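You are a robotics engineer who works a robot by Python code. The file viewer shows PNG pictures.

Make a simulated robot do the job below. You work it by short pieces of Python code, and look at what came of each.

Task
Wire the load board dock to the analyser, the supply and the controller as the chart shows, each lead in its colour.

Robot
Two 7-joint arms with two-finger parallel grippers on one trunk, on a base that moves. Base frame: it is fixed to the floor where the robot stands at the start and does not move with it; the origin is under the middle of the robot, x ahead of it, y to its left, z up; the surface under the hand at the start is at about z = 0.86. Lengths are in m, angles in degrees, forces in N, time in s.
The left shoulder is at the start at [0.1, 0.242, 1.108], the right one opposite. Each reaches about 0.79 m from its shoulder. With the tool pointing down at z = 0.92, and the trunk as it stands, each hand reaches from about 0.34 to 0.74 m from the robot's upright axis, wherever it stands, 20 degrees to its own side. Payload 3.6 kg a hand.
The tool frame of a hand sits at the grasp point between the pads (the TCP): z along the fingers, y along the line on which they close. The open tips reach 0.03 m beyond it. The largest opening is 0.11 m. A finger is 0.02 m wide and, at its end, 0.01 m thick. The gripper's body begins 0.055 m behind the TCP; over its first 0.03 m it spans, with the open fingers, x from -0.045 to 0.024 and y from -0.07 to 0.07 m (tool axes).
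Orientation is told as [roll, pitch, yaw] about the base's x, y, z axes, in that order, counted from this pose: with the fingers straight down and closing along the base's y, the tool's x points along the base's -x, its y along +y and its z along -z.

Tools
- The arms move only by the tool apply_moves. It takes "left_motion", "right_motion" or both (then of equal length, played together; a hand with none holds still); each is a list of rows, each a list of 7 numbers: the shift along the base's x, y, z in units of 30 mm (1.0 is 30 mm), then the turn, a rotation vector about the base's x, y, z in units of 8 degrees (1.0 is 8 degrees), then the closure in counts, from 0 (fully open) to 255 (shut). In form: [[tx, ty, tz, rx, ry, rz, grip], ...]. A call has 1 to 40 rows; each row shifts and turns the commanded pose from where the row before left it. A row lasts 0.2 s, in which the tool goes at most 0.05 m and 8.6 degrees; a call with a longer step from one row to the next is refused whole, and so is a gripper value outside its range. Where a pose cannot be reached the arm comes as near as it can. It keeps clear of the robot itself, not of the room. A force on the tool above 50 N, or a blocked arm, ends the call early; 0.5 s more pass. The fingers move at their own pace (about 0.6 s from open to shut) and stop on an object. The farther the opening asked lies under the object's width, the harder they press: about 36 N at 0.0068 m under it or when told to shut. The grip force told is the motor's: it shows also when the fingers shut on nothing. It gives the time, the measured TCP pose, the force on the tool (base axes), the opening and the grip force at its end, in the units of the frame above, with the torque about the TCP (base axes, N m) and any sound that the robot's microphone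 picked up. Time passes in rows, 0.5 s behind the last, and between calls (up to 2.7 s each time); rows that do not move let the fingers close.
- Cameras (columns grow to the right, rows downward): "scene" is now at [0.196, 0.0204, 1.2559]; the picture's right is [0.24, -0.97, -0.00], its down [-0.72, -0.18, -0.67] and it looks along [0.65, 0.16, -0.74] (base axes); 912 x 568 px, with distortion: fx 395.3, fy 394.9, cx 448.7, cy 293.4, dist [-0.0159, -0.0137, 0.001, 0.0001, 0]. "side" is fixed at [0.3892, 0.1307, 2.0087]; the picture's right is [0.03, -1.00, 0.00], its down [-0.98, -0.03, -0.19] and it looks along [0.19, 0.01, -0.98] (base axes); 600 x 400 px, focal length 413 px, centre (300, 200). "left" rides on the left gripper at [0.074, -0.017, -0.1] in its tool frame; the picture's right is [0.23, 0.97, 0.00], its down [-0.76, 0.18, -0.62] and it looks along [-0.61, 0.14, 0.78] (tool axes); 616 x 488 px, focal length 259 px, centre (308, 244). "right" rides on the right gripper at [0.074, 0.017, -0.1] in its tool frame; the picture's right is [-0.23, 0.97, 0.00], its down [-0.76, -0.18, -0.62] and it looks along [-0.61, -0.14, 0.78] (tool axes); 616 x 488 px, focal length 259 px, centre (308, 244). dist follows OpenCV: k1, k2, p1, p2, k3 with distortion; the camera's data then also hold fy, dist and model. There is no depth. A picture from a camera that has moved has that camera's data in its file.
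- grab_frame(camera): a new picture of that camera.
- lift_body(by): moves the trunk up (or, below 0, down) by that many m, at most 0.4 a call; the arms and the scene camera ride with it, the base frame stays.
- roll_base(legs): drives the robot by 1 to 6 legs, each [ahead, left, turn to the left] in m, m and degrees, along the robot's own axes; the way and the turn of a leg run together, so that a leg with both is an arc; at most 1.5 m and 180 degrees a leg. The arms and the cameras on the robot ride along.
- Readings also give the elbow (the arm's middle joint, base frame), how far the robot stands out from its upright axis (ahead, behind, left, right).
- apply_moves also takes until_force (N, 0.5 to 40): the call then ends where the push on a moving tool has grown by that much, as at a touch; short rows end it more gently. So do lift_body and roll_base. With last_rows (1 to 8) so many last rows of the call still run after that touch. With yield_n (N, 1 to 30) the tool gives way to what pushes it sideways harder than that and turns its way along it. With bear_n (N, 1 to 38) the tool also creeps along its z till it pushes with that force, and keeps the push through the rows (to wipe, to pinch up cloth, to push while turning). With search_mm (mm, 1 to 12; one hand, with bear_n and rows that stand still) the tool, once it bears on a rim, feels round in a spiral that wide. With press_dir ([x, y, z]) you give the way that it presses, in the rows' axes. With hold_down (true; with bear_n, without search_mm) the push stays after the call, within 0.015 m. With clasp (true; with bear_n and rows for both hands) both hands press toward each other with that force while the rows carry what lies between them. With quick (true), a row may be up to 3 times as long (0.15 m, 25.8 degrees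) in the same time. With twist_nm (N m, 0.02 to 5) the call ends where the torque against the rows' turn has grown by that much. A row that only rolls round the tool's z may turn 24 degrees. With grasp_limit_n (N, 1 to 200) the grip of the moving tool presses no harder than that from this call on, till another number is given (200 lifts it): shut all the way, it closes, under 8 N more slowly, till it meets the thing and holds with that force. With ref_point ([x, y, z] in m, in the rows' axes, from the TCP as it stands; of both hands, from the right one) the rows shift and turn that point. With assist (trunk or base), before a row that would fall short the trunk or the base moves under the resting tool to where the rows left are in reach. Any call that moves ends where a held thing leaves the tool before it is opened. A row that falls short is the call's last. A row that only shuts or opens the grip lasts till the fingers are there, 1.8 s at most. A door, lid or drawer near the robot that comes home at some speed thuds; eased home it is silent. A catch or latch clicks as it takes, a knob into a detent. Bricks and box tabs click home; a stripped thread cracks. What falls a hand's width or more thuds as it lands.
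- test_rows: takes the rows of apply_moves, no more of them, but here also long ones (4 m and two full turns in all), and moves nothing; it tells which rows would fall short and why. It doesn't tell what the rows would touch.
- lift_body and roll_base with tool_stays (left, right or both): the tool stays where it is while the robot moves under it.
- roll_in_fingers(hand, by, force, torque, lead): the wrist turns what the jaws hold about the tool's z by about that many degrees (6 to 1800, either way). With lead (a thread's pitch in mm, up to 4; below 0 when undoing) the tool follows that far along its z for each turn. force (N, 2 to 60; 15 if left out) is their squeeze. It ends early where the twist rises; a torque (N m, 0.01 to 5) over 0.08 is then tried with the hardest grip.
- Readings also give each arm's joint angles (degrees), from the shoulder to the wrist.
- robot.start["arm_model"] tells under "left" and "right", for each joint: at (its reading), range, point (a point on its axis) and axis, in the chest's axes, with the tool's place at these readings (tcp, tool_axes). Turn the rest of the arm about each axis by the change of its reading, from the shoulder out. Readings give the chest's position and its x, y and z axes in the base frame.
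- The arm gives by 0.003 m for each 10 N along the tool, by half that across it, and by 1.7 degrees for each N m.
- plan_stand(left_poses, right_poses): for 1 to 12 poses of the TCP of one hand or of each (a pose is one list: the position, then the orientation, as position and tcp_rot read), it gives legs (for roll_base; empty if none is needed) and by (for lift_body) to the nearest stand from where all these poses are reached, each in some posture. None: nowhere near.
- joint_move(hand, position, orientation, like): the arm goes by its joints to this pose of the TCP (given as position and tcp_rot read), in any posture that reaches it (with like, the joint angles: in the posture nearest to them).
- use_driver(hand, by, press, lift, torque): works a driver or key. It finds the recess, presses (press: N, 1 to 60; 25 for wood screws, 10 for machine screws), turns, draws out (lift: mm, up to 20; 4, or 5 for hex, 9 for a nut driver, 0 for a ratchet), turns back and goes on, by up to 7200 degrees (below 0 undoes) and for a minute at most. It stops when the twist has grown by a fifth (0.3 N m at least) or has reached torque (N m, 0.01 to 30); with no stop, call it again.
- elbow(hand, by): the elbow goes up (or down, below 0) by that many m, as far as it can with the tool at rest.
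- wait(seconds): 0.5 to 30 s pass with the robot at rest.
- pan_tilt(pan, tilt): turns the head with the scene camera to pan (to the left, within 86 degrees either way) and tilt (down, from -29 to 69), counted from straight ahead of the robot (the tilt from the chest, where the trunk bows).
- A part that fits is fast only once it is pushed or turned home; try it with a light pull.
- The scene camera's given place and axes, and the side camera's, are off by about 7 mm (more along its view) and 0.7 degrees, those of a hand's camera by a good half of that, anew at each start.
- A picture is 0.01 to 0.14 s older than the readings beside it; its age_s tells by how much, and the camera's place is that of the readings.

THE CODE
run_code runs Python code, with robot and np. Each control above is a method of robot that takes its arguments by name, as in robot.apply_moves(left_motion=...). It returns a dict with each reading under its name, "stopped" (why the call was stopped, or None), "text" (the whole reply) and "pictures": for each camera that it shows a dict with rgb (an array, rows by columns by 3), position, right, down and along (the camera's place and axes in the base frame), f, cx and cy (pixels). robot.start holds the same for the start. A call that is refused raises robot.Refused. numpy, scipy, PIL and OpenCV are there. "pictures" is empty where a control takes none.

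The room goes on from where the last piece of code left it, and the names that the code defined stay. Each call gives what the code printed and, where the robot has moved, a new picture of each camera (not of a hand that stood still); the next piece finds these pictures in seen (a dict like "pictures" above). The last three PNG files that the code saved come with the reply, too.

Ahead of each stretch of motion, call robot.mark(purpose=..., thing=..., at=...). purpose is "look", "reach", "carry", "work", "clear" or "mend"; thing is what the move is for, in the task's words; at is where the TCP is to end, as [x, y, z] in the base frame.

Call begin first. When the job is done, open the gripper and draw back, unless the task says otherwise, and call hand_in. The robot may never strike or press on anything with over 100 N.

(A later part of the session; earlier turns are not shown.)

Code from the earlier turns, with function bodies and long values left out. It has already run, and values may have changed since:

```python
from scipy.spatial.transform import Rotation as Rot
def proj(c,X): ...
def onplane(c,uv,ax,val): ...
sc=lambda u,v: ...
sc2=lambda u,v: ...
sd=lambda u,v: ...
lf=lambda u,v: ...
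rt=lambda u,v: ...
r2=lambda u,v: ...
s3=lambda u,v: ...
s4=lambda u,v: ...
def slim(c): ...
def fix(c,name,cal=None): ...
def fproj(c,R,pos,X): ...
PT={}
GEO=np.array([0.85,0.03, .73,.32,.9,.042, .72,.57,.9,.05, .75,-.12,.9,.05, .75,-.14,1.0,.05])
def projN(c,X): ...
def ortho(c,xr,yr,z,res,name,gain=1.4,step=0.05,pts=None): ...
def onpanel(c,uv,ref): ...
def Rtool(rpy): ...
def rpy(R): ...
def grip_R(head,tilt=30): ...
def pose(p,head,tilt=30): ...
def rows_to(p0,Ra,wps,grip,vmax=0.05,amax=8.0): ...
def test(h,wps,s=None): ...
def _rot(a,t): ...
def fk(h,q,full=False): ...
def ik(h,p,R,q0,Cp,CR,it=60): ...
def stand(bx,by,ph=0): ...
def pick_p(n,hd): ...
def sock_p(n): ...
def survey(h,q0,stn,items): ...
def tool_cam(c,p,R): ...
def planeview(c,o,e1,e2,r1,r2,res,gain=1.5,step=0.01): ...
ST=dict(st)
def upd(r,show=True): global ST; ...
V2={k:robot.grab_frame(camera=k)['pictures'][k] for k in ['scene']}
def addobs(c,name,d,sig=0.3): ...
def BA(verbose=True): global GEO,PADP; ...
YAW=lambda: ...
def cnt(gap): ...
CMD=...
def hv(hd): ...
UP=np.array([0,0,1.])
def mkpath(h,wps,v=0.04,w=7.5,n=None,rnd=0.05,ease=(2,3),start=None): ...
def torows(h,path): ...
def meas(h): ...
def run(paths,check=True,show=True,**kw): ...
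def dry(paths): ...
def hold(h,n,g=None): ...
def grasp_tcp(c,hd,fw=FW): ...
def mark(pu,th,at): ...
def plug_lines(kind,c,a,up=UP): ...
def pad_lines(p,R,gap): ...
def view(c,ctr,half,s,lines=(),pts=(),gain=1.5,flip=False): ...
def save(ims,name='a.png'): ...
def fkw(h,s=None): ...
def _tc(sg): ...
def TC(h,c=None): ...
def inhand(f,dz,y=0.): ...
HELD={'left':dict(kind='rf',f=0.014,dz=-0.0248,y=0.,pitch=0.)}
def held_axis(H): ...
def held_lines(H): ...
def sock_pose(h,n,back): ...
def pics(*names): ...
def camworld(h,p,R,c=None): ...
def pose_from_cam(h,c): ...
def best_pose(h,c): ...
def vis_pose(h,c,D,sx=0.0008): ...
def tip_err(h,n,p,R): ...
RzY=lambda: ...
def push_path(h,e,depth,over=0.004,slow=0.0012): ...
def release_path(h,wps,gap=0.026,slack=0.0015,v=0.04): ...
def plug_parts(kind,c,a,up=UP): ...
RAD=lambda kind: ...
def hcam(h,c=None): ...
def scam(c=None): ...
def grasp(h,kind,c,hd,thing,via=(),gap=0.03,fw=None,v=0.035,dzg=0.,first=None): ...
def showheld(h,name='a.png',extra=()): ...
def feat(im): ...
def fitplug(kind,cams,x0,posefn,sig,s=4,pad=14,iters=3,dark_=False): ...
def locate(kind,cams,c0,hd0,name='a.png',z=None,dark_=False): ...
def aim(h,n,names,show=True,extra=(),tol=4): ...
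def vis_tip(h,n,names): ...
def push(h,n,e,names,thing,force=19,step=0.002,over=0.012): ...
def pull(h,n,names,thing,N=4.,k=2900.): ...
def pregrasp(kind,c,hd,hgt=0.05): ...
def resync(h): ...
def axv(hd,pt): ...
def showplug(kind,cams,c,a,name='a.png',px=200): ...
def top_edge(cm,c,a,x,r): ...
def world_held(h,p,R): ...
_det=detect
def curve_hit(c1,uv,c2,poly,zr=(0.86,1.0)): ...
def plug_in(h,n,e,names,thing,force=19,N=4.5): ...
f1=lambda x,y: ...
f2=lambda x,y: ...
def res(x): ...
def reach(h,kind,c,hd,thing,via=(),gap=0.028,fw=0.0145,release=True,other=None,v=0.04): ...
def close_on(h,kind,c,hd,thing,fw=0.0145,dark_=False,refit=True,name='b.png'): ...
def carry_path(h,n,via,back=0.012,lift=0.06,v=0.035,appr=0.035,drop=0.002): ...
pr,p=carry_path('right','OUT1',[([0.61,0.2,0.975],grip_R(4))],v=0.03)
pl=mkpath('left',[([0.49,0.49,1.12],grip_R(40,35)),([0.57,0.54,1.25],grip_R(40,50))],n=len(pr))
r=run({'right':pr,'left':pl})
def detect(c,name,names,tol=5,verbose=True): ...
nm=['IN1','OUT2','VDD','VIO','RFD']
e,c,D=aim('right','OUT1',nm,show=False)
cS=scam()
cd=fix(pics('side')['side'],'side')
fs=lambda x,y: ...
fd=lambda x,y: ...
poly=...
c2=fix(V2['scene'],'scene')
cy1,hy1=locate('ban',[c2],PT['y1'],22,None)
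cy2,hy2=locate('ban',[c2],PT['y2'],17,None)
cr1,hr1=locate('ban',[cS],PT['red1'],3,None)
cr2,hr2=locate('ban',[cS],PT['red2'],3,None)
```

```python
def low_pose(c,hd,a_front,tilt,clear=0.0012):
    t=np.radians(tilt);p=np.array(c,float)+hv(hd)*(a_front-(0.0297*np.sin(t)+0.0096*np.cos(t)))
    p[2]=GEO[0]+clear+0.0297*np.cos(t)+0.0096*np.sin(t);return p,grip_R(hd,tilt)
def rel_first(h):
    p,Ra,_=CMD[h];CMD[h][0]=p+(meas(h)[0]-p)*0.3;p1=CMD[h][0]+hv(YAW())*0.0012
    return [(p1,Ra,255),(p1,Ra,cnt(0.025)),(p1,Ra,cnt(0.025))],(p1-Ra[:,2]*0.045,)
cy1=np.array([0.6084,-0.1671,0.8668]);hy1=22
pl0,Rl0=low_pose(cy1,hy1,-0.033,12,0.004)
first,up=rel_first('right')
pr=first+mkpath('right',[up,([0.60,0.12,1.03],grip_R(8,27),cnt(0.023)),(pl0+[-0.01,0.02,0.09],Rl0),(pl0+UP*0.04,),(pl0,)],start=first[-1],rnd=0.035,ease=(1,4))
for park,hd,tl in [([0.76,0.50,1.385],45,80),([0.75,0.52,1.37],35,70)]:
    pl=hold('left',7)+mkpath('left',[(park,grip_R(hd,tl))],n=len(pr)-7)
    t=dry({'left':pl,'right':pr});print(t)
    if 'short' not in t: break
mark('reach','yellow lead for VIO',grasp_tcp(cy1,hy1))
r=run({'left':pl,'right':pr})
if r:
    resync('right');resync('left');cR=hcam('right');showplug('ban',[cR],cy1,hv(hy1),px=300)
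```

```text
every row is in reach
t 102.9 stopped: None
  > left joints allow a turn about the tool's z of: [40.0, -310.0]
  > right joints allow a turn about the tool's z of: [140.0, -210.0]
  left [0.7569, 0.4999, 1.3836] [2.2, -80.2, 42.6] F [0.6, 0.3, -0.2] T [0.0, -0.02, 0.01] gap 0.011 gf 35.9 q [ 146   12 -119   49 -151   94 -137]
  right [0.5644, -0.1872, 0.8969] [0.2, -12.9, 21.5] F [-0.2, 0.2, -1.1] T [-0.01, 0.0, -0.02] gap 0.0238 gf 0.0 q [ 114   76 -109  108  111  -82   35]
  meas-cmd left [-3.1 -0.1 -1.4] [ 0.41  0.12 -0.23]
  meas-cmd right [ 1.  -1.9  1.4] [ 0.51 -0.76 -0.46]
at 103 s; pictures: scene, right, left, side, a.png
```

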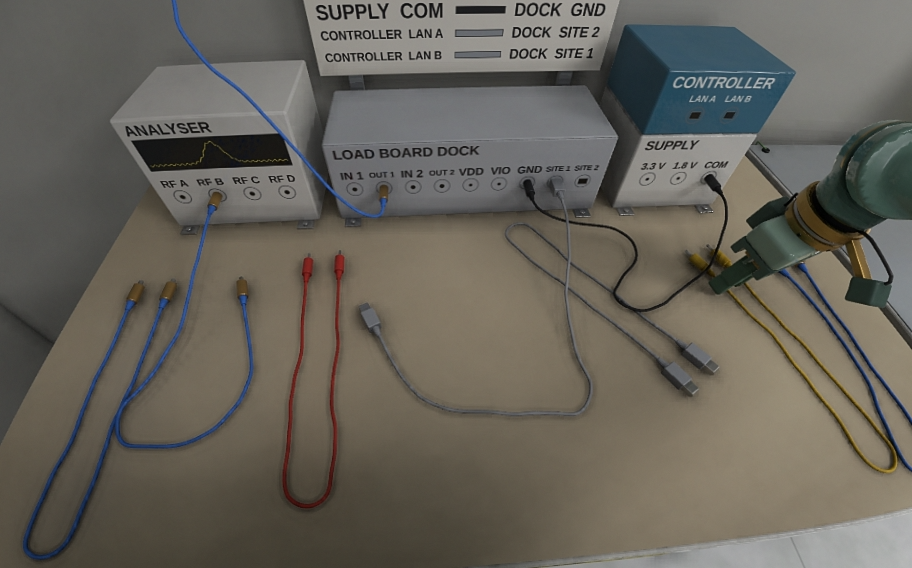

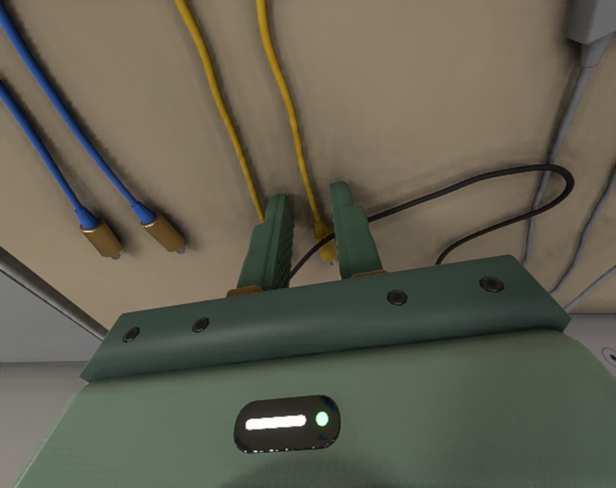

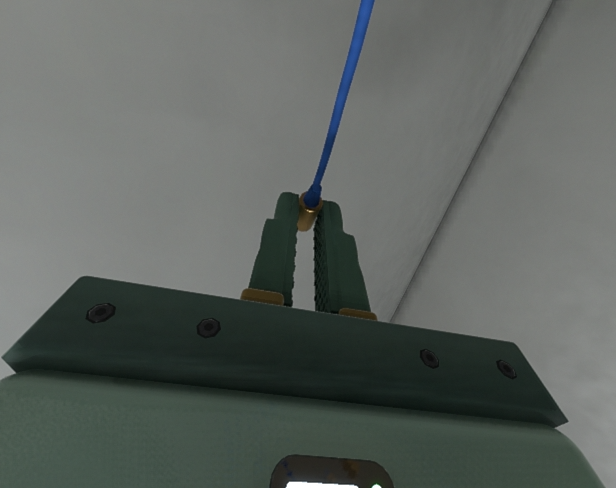

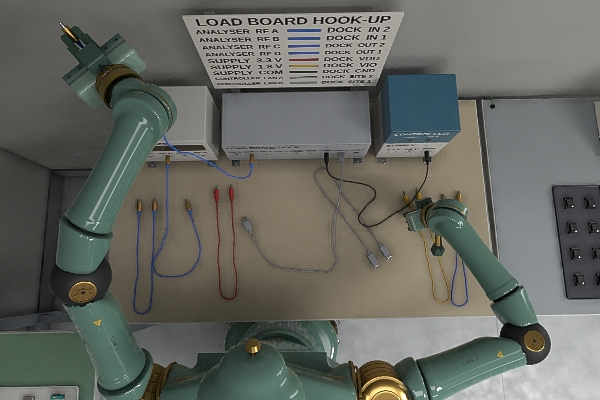

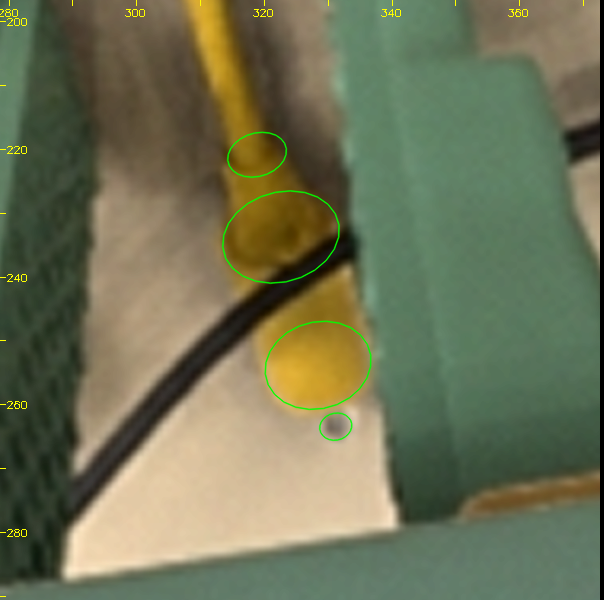

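```python
wps=[low_pose(cy1,hy1,-0.024,12),low_pose(cy1,hy1,-0.004,14),low_pose(cy1,hy1,0.0087,30,0.0018)]
mark('reach','yellow lead for VIO',wps[-1][0])
r=run({'right':mkpath('right',wps,v=0.008,w=5,rnd=0.003,ease=(1,1))})
resync('right');cR=hcam('right');cS=scam()
showplug('ban',[cR,cS],cy1,hv(hy1),px=280)
```

```text
t 105.0 stopped: None
  > right joints allow a turn about the tool's z of: [140.0, -200.0]
  right [0.5946, -0.1718, 0.892] [0.0, -29.8, 22.1] F [-0.1, 0.1, -0.3] T [0.0, 0.01, -0.02] gap 0.0238 gf 0.0 q [ 107   79 -106  111   95  -58   30]
  meas-cmd right [-0.4  0.7 -0.8] [-0.08  0.19  0.1 ]
at 105 s; pictures: scene, right, side, a.png
```

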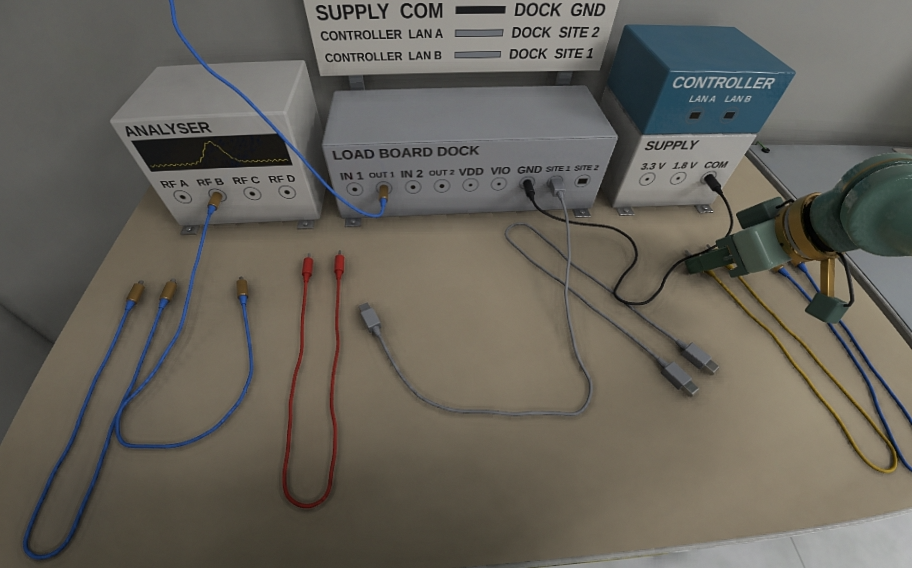

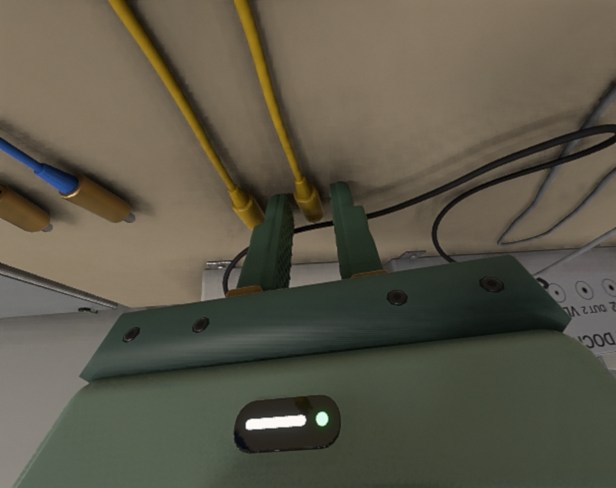

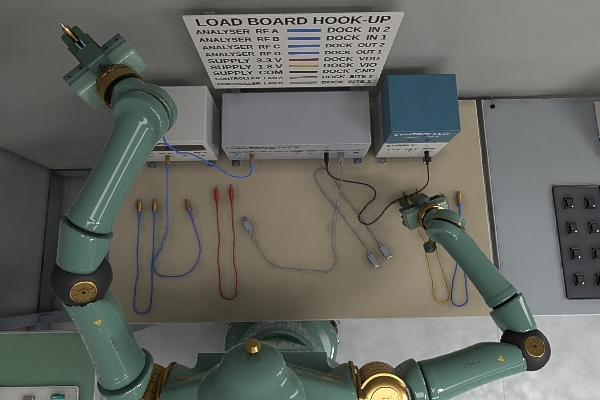

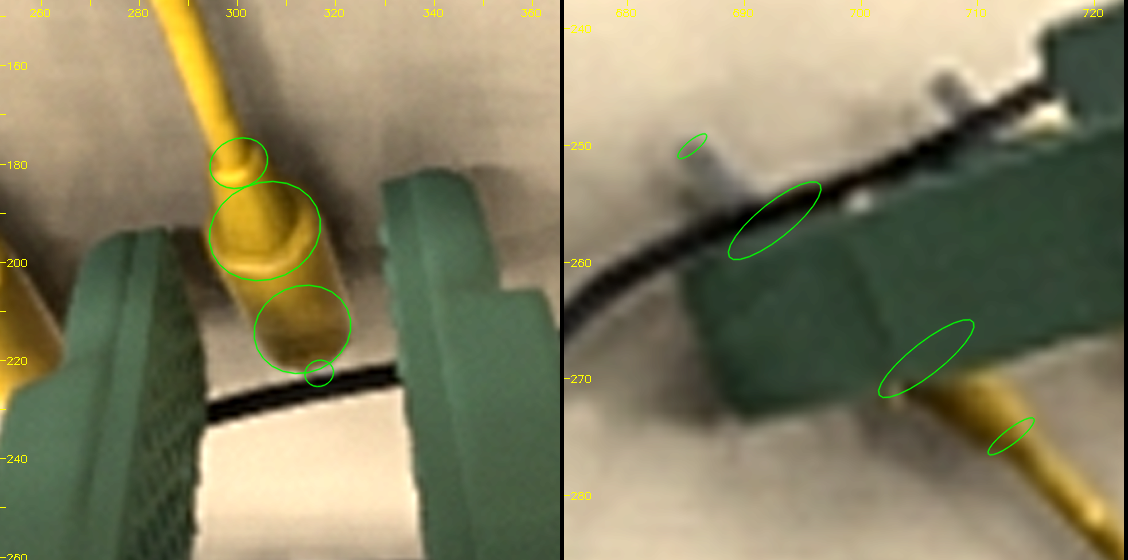

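```python
ok=close_on('right','ban',cy1,hy1,'yellow lead for VIO',refit=False)
if ok:
    p0=CMD['right'][0];p,R=sock_pose('right','VIO',0.012)
    mark('carry','yellow lead to VIO',p)
    b=p0-hv(hy1)*0.055+UP*0.006
    pth=mkpath('right',[(b,),(b+[-0.005,0.005,0.09],grip_R(18)),([0.60,0.04,1.05],grip_R(8)),(p-hv(YAW())*0.035+UP*0.012,R),(p,R)],v=0.035,rnd=0.03,ease=(3,3))
    r=run({'right':pth})
    nm=['VDD','OUT2','IN2','SITE2','V33']
    if r: e,c,D=aim('right','VIO',nm)
```

```text
held [ 14.3  -0.1 -25.1] gap 0.0114 F [-1.1, 0.5, 0.1]
t 110.3 stopped: None
  > right joints allow a turn about the tool's z of: [70.0, -270.0]
  right [0.6727, 0.1017, 0.9402] [0.0, -30.0, 2.2] F [-0.5, -0.2, -1.4] T [-0.03, -0.04, 0.04] gap 0.0114 gf 35.5 q [ 112   29 -104   98   91  -82   98]
  meas-cmd right [ 1.1 -0.6 -0.1] [ 0.    0.   -0.03]
used ['VDD', 'OUT2', 'IN2', 'SITE2', 'V33'] dropped []
vis-meas [ 0.7 -0.7  0.6] res 0.2 tip err [-10.8   -1.05  -0.29] cmd [-12.  -0.   0.]
at 110 s; pictures: scene, right, side, b.png, a.png
```

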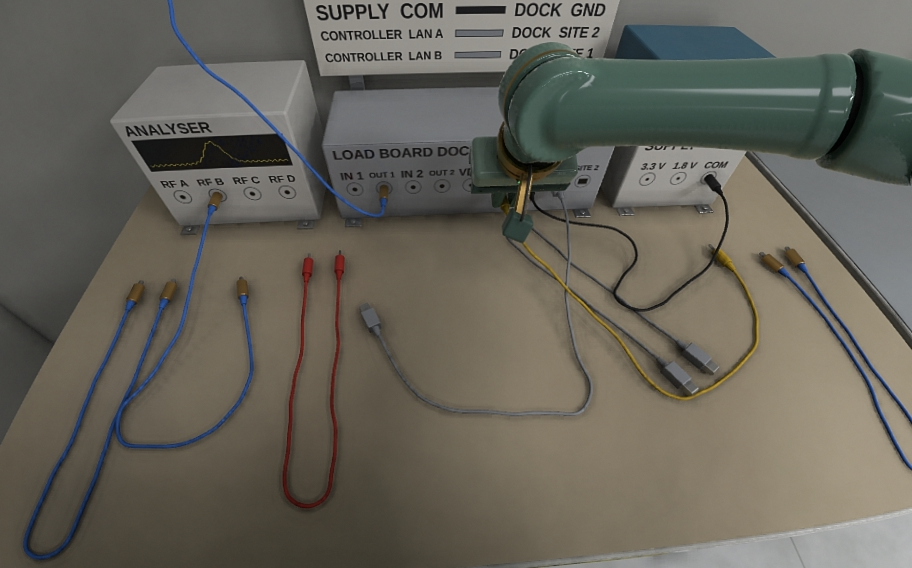

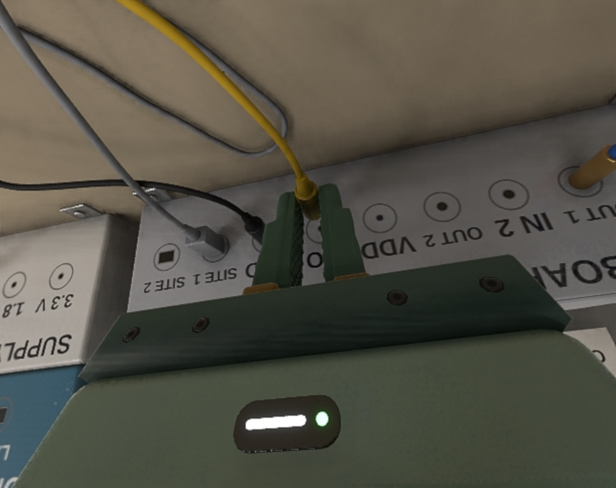

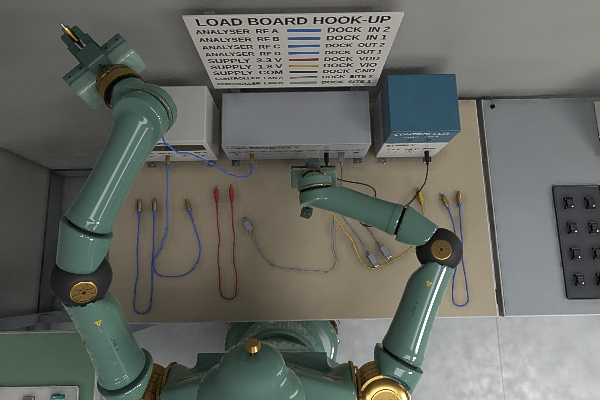

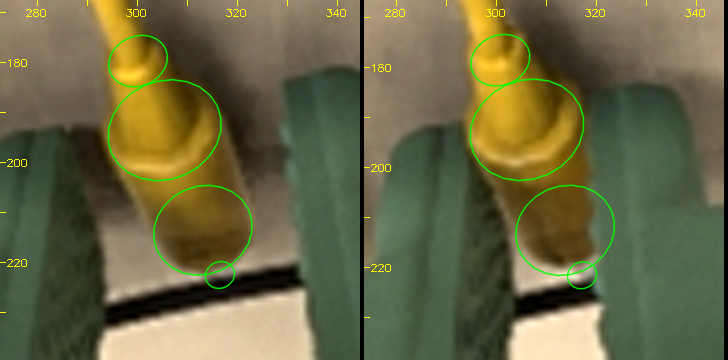

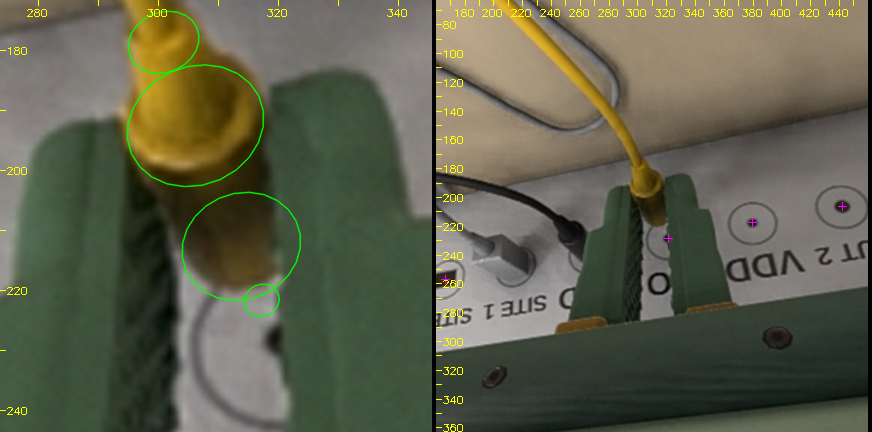

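```python
addobs(c,'right',D,0.25)
HELD['right']['f']-=0.0015;HELD['right']['dz']-=0.0003;e+=[-0.0015,0,-0.0003]
ok=plug_in('right','VIO',e,nm,'yellow lead into VIO')
cS=scam();cy2,hy2=locate('ban',[cS],cy2,12,None)
save([view(cS,(720,256),30,8,plug_lines('ban',cy2,hv(hy2)),gain=1.7),view(cS,(690,350),60,4,gain=1.7)])
```

```text
push: stopped in row 15 (r of 16 ['heard: snap'] F [-5.6, -3.6, 1.7] T [-0.12, 0.1, -0.06] tip [12.43 -0.22  0.44] res 0.24 gap 0.0114
pull: [0.35, -2.53, -1.29] [] tip [12.46 -0.22  0.48]
plug [ 0.6174 -0.204   0.8668] hd 9.7
at 115 s; pictures: scene, right, side, a.png
```

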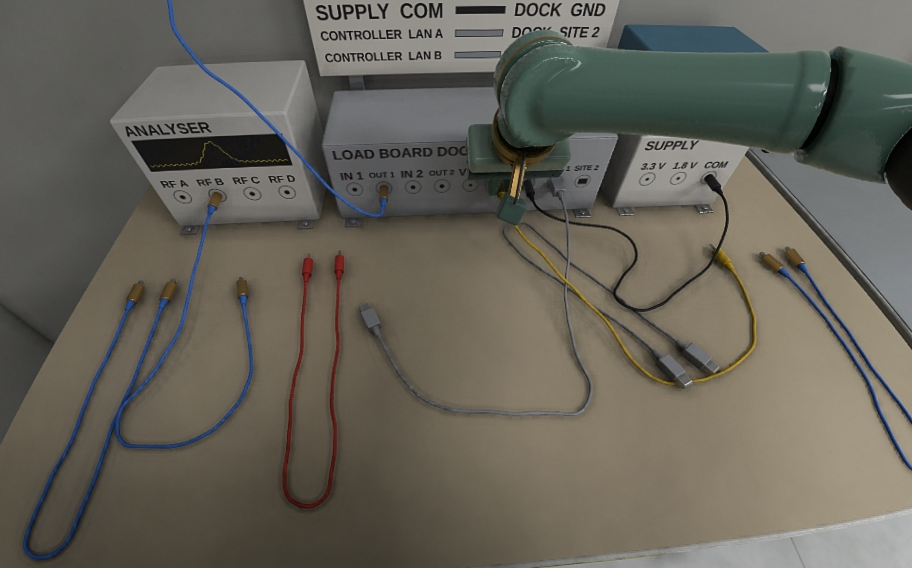

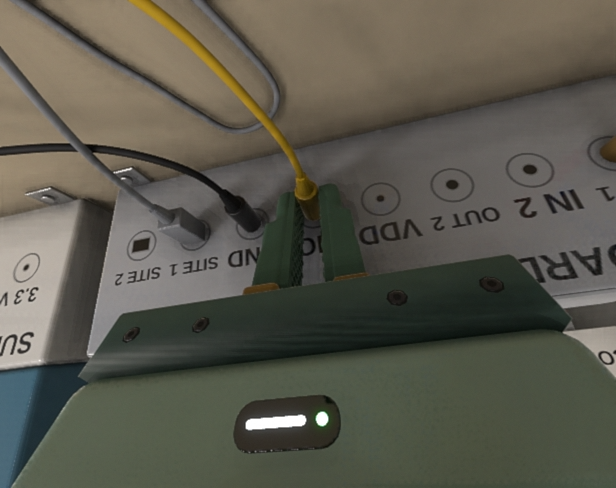

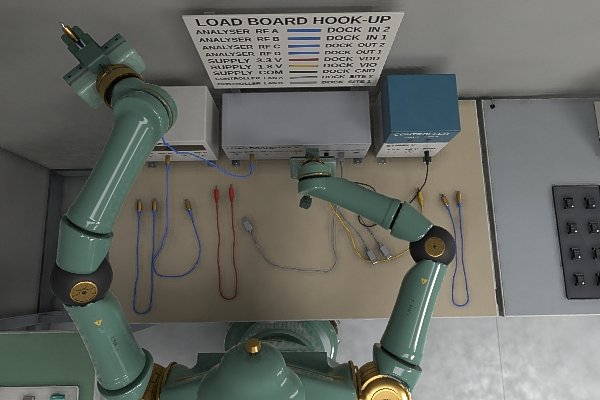

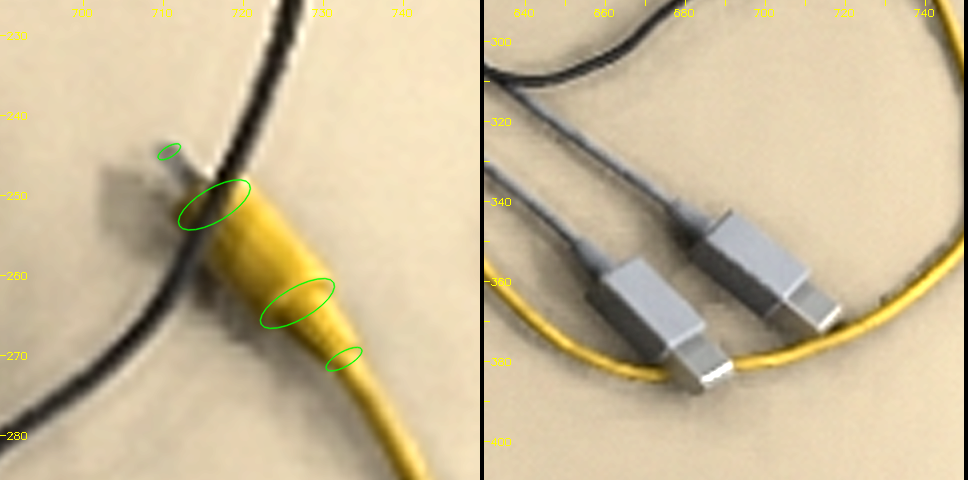

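```python
def pull(h,n,names,thing,N=4.5,k=2400.):
    a=hv(YAW())
    for i in range(2):
        p,R,g=CMD[h];f0=np.array(ST[h+'_force'] if i==0 else ST[h+'_mean force'])@a;d=(N-f0)/(k if i==0 else 3200.)
        pth=([(p-a*d*0.6,R,g)] if d>0.004 else [])+[(p-a*d,R,g)]*3
        mark('work',thing+', light pull',pth[-1][0])
        r=run({h:pth},show=False);t,rs=vis_tip(h,n,names)
        print('pull:',r.get(h+'_mean force'),[l for l in r['text'].split('\n') if 'heard' in l],'tip',(t*1000).round(2))
        if np.array(r[h+'_mean force'])@a>1.8: break
    return r,t
r,t=pull('right','VIO',nm,'yellow lead in VIO',k=3200.)
if r['right_mean force'][0]>1.8 and t[0]>0.012:
    cy2=np.array([0.617,-0.2042,0.8668]);hy2=10
    pl0,Rl0=low_pose(cy2,hy2,-0.012,27,0.004)
    first,up=rel_first('right')
    pr=first+mkpath('right',[up,([0.59,-0.06,1.03],grip_R(6),cnt(0.025)),(pl0+[-0.02,0.01,0.08],Rl0),(pl0+UP*0.04-hv(hy2)*0.015,),(pl0,)],start=first[-1],rnd=0.035,ease=(1,3))
    pr+=mkpath('right',[low_pose(cy2,hy2,0.0087,30,0.003)],start=pr[-1],v=0.008,ease=(0,1))
    mark('reach','yellow lead for 1.8 V',grasp_tcp(cy2,hy2))
    r=run({'right':pr})
    resync('right');cR=hcam('right');cS=scam()
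    showplug('ban',[cR,cS],cy2,hv(hy2),px=230)
```

```text
pull: [5.09, -2.81, -0.95] [] tip [12.43 -0.22  0.52]
t 119.9 stopped: None
  > right joints allow a turn about the tool's z of: [130.0, -210.0]
  right [0.6048, -0.2042, 0.8948] [0.6, -30.7, 9.8] F [-0.4, 0.9, -0.5] T [0.03, 0.0, 0.01] gap 0.0256 gf 0.0 q [ 106   80 -105  108   90  -59   42]
  meas-cmd right [2.  2.5 0.8] [ 0.63 -0.6   0.1 ]
at 120 s; pictures: scene, right, side, a.png
```

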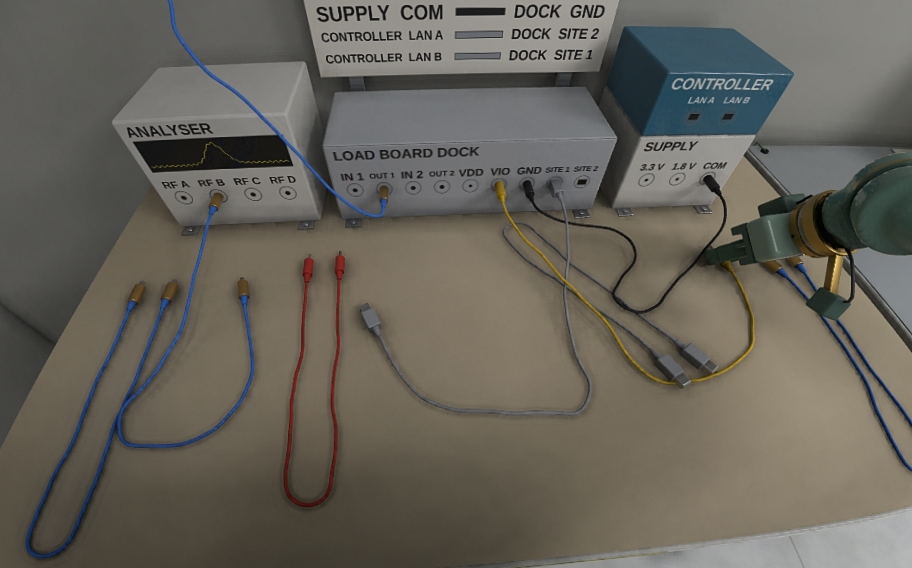

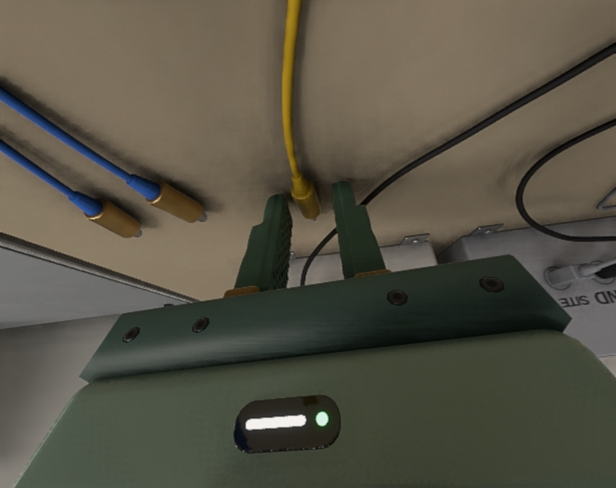

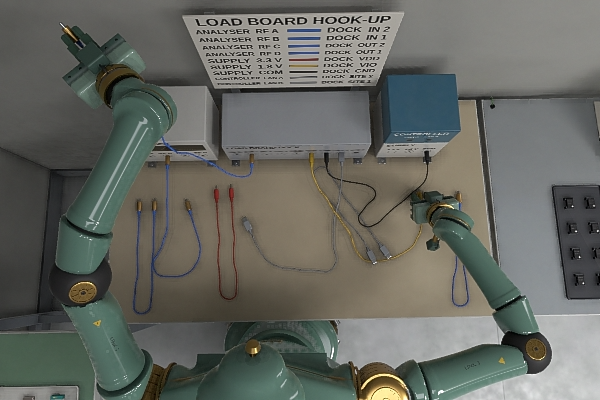

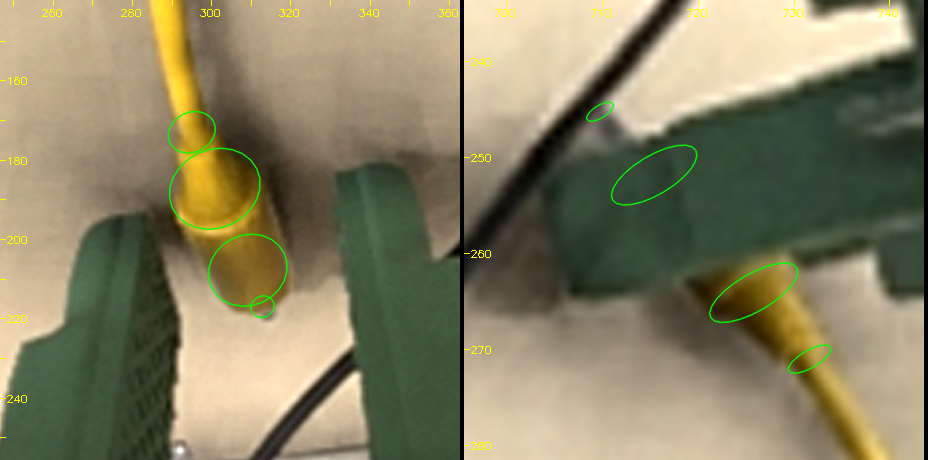

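```python
ok=close_on('right','ban',cy2+[0.0005,0.0005,0],hy2,'yellow lead for 1.8 V',refit=False)
if ok:
    p0=CMD['right'][0];p,R=sock_pose('right','V18',0.012)
    mark('carry','yellow lead to 1.8 V',p)
    b=p0-hv(hy2)*0.04+UP*0.008
    pth=mkpath('right',[(b,),([0.50,-0.205,0.99],grip_R(5)),([0.48,-0.16,1.12],grip_R(0)),([0.56,-0.135,1.17],),([0.645,-0.16,1.06],R),(p-hv(YAW())*0.016+UP*0.02,R),(p,R)],v=0.04,rnd=0.05,ease=(3,3))
    r=run({'right':pth})
    nm=['V33','LANA','SITE2','LANB']
    if r: e,c,D=aim('right','V18',nm)
```

```text
held [ 15.5  -0.1 -25.2] gap 0.0116 F [-0.5, 1.1, 1.4]
t 125.1 stopped: None
  > right joints allow a turn about the tool's z of: [110.0, -220.0]
  right [0.6811, -0.1672, 0.9387] [-0.3, -30.1, 2.1] F [-0.9, -0.2, 0.0] T [-0.05, 0.02, -0.01] gap 0.0115 gf 36.0 q [ 94  65 -79  97  93 -80  57]
  meas-cmd right [ 0.3 -0.6 -1.5] [-0.26 -0.11 -0.28]
used ['V33', 'SITE2'] dropped []
vis-meas [ 0.1 -0.9 -0.7] res 0.05 tip err [-12.19  -2.15  -2.07] cmd [-12.  -0.   0.]
at 125 s; pictures: scene, right, side, b.png, a.png
```

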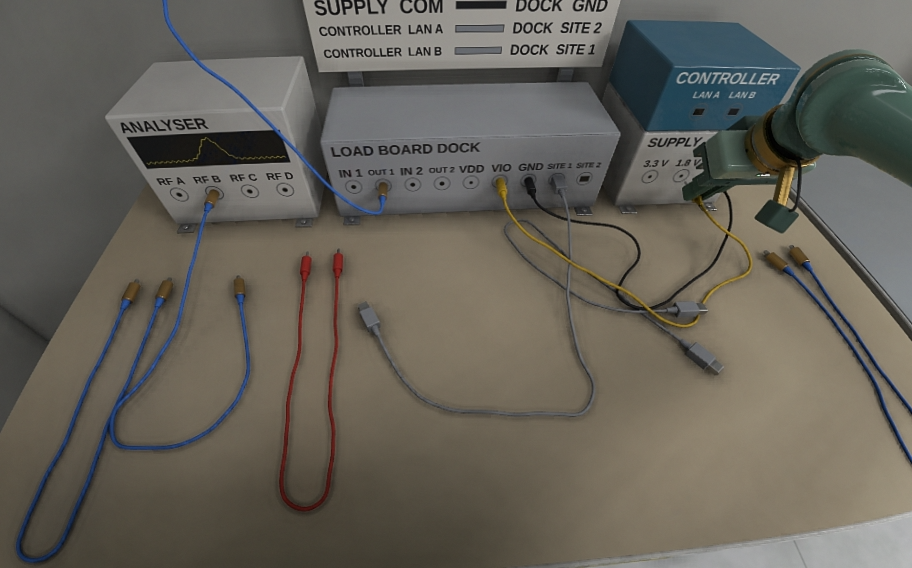

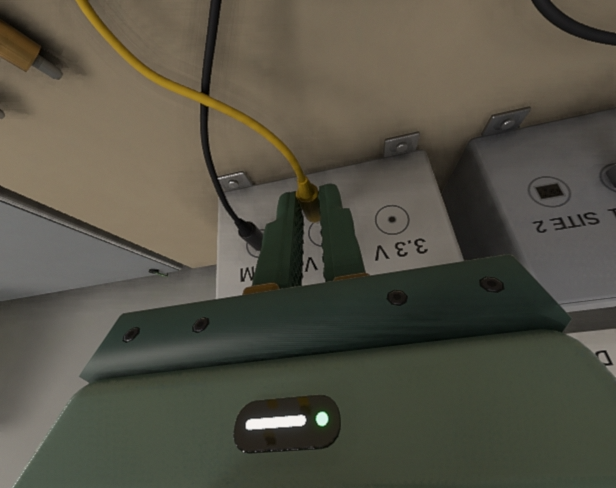

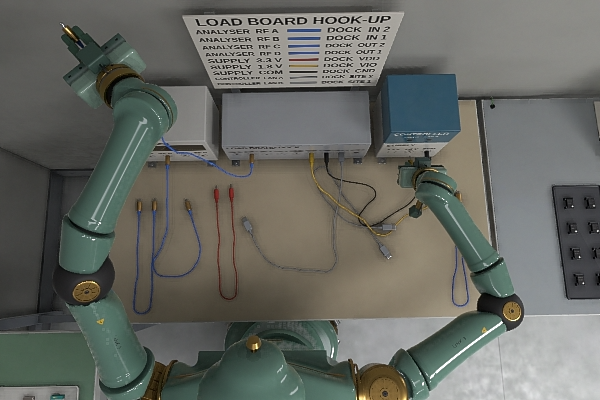

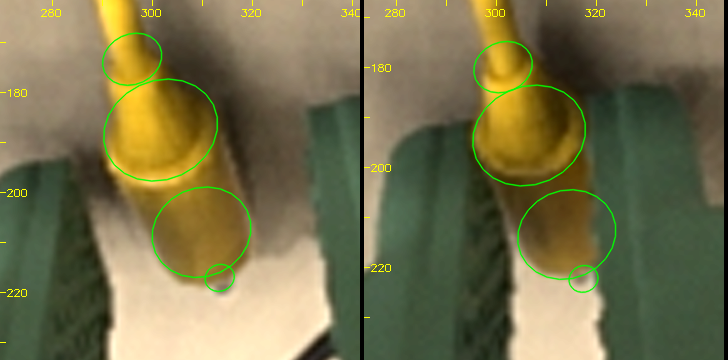

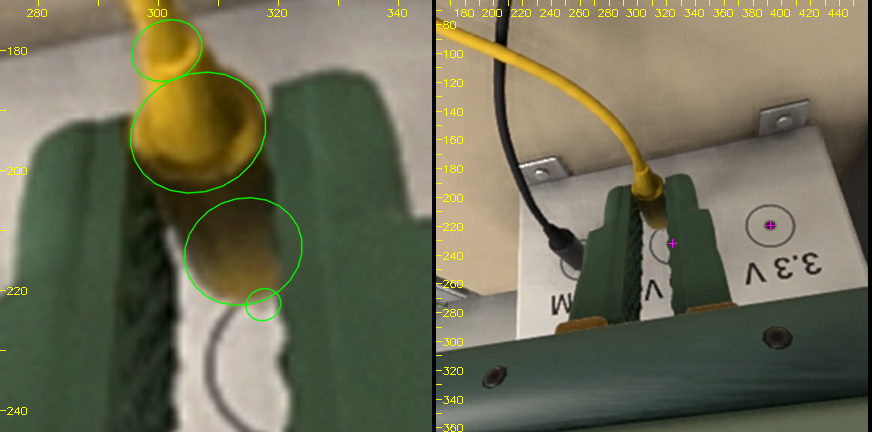

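```python
addobs(c,'right',D,0.25)
HELD['right']['f']-=0.0007;e+=[-0.0007,0,0]
ok=plug_in('right','V18',e,nm,'yellow lead into 1.8 V')
cS=scam();cd=fix(pics('side')['side'],'side')
save([view(cS,(665,305),70,5,gain=1.7),view(cd,(375,225),35,10,gain=1.3)])
```

```text
push: stopped in row 16 (r of 17 ['heard: snap'] F [-5.6, -1.7, 2.0] T [-0.05, 0.07, -0.05] tip [11.62 -0.11  0.67] res 0.08 gap 0.0115
pull: [2.91, -0.48, -0.66] [] tip [11.66 -0.1   0.6 ]
at 130 s; pictures: scene, right, side, a.png
```

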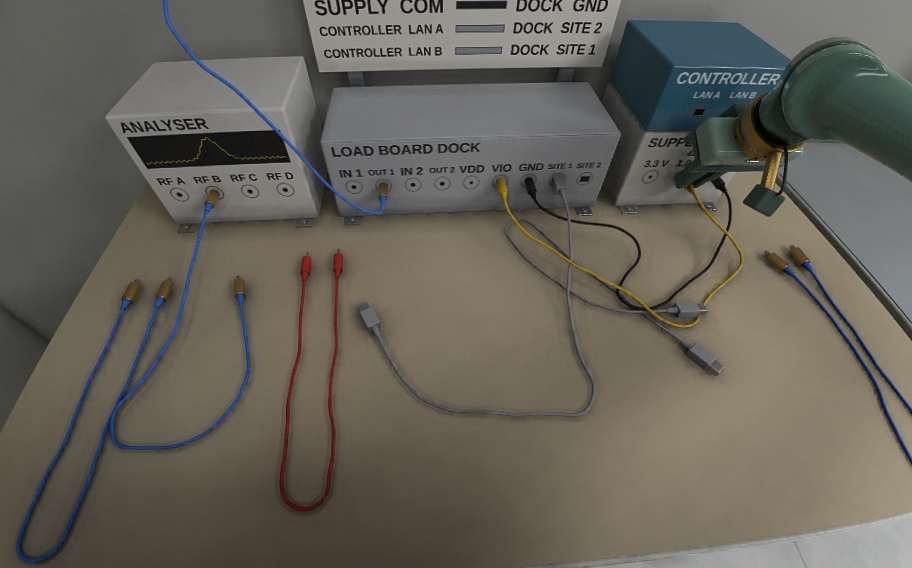

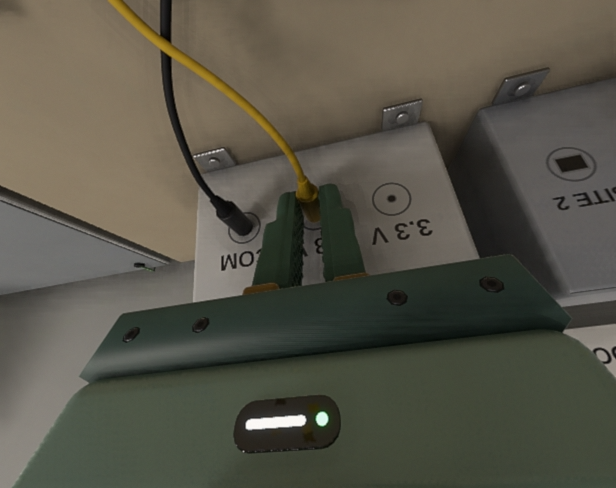

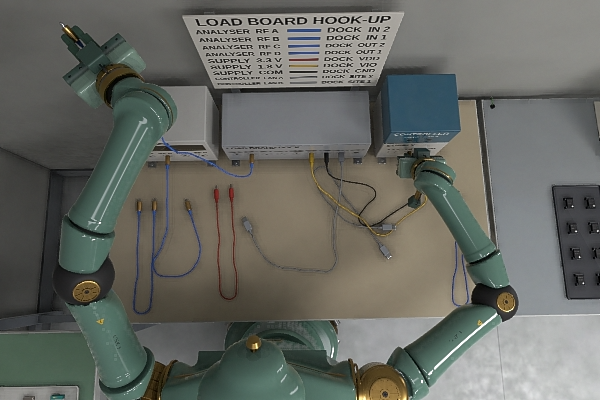

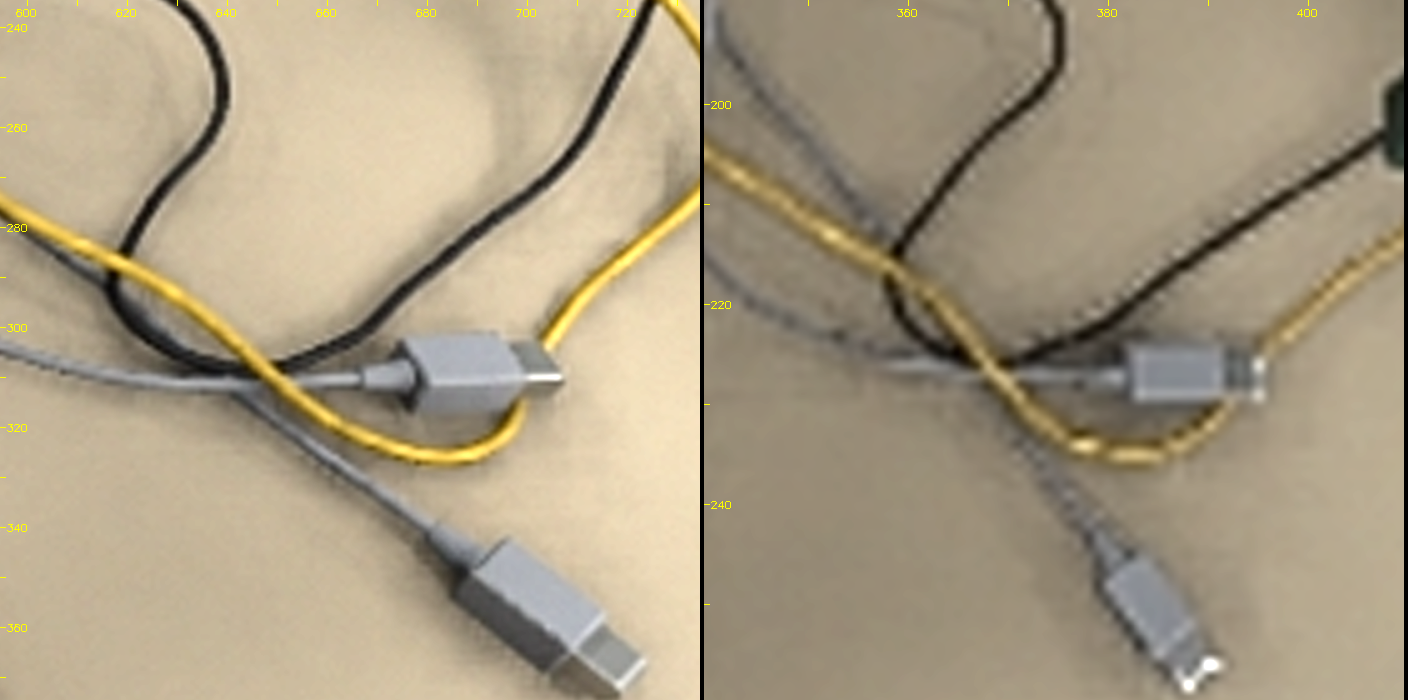

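```python
def fit3(kind,cams,c0,hd,pt=0.,ro=0.,sig=(0.003,0.003,0.002,5,4,4)):
    def fn(x):
        a=axv(x[3],x[4]);return x[:3],a,Rot.from_rotvec(a*np.radians(x[5])).apply(UP)
    x=fitplug(kind,cams,np.r_[c0,hd,pt,ro],fn,sig);print('fit3',x);return x,fn(x)
c0=onplane(cS,(688,309),2,0.868)
x,(cg,ag,ug)=fit3('lan',[cS,cd],c0,-92,3)
def showp(kind,cams,c,a,u,name='a.png',px=230):
    ims=[]
    for cm in cams:
        d=(c-cm['position'])@cm['along'];half=max(12,int(0.036*cm['f']/d))
        ims.append(view(cm,projN(cm,c),half,px/half,plug_lines(kind,c,a,u),gain=1.8))
    save(ims,name)
hg=x[3];pre=pregrasp('lan',cg,hg,0.04)
first,up=rel_first('right')
pr=first+mkpath('right',[up,([0.60,-0.12,1.01],grip_R(-35),cnt(0.023)),(pre+[0,0.008,0.035],grip_R(hg+6)),(pre,grip_R(hg))],start=first[-1],rnd=0.035,ease=(1,3))
mark('reach','grey lead for SITE 2',grasp_tcp(cg,hg))
r=run({'right':pr})
if r:
    resync('right');cR=hcam('right')
    x,(cg,ag,ug)=fit3('lan',[cR,cS],cg,hg,x[4]);showp('lan',[cR,cS],cg,ag,ug,px=300)
```

```text
fit3 [  0.5281  -0.1109   0.8681 -92.2086   4.3865  -8.5606]
NOT RUN: right hand would fall short: row 16, 17, 18, 19 (row 16: joint 3, 7 at its end (1 is at the shoulder); short by 0.004 m and 2.0 degrees; another posture of the arm reaches the last pose; with assist the robot looks for a place from which the rows are in reach)
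at 130 s; pictures: scene, side
```

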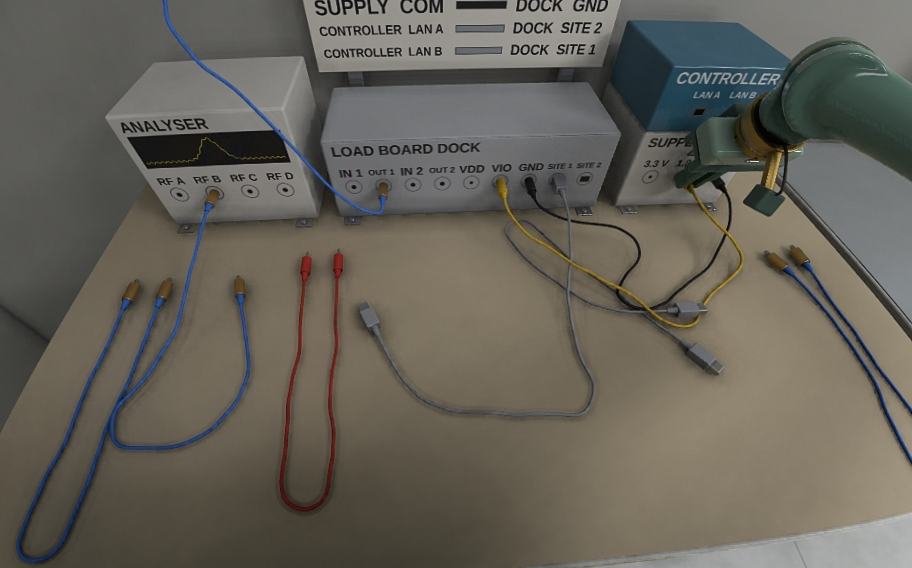

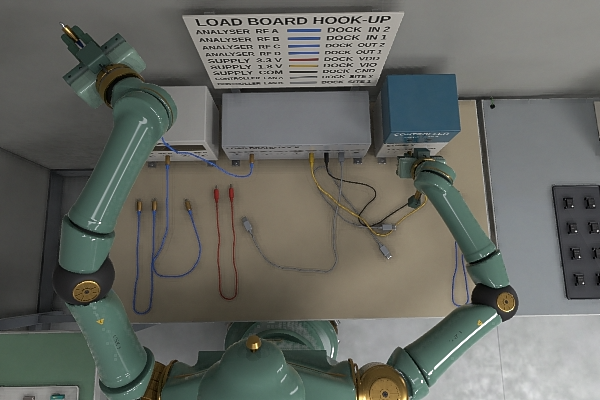

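```python
Cw,CRw=np.array(ST['chest position']),np.array(ST['chest axes']).T
qn=np.array(ST['right_joint angles'])
for name,cc,hds in [('g2a',cg,[-40,-60,-70,-80,-92]),('g2a+',cg,[40,80,120,160,200,230,250,268]),('g2b+',PT['g2b'],[40,80,120,160,190,213])]:
    q=qn.copy()
    for hd in hds:
        q,e_,m,el=ik('right',grasp_tcp(cc,hd)+UP*0.02,grip_R(hd),q,Cw,CRw,80);print(name,hd,q.round(0),'%.3f %d'%(e_,m),el.round(2))
for hd in [-70,-78,-85]:
    pre=pregrasp('lan',cg,hd,0.0)
    print(hd,dry({'right':mkpath('right',[up,([0.60,-0.12,1.0],grip_R(-35)),(pre+UP*0.04,grip_R(hd)),(pre,)])})[:150])
showp('lan',[cS,cd],cg,ag,ug)
```

```text
g2a -40 [ 103.   65.  -97.  135.   98. -119.  152.] 0.000 8 [ 0.33 -0.31  1.1 ]
g2a -60 [ 128.   52. -125.  129.  107. -110.  172.] 0.002 0 [ 0.37 -0.27  1.18]
g2a -70 [ 140.   41. -141.  125.  110.  -95.  172.] 0.014 0 [ 0.38 -0.22  1.24]
g2a -80 [ 145.   31. -147.  121.  117.  -85.  172.] 0.045 0 [ 0.39 -0.18  1.27]
g2a -92 [ 146.   26. -147.  116.  125.  -82.  172.] 0.094 0 [ 0.39 -0.15  1.28]
g2a+ 40 [ 82.  88. -75. 128. 103. -65.  20.] 0.000 16 [ 0.21 -0.35  1.1 ]
g2a+ 80 [ 77.  81. -67. 110. 133. -83. -30.] 0.000 30 [ 0.25 -0.34  1.08]
g2a+ 120 [  82.   67.  -67.   94.  151. -116.  -52.] 0.000 13 [ 0.31 -0.31  1.06]
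g2a+ 160 [ 105.   55.  -99.   85.  161. -127.  -82.] 0.000 3 [ 0.37 -0.27  1.11]
g2a+ 200 [ 115.   46. -114.   89.  157. -130. -111.] 0.000 7 [ 0.4  -0.24  1.14]
g2a+ 230 [ 117.   44. -114.   98.  147. -131. -130.] 0.000 17 [ 0.41 -0.23  1.15]
g2a+ 250 [ 115.   46. -111.  107.  139. -133. -140.] 0.000 25 [ 0.4  -0.24  1.15]
g2a+ 268 [ 111.   49. -105.  115.  132. -137. -150.] 0.000 22 [ 0.39 -0.25  1.13]
g2b+ 40 [ 81.  98. -77. 141.  98. -61.  23.] 0.000 3 [ 0.16 -0.35  1.12]
g2b+ 80 [ 79.  91. -72. 125. 131. -76. -30.] 0.000 19 [ 0.2  -0.35  1.11]
g2b+ 120 [  80.   77.  -69.  110.  149. -107.  -52.] 0.000 15 [ 0.27 -0.33  1.08]
g2b+ 160 [ 106.   64. -100.  104.  158. -121.  -77.] 0.000 6 [ 0.33 -0.3   1.11]
g2b+ 190 [ 116.   55. -113.  105.  157. -125.  -98.] 0.000 7 [ 0.37 -0.28  1.14]
g2b+ 213 [ 119.   51. -117.  109.  152. -126. -112.] 0.000 11 [ 0.38 -0.26  1.15]
-70 right hand would fall short: row 13, 14 (row 13: joint 3, 7 at its end (1 is at the shoulder); short by 0.008 m and 1.0 degrees; another posture of th
-78 right hand would fall short: row 13, 14, 15 (row 13: joint 3, 7 at its end (1 is at the shoulder); short by 0.004 m and 1.0 degrees; another posture o
-85 right hand would fall short: row 14, 15, 16 (row 14: joint 3, 7 at its end (1 is at the shoulder); short by 0.012 m and 5.0 degrees; another posture o
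at 130 s; pictures: scene, side, a.png
```

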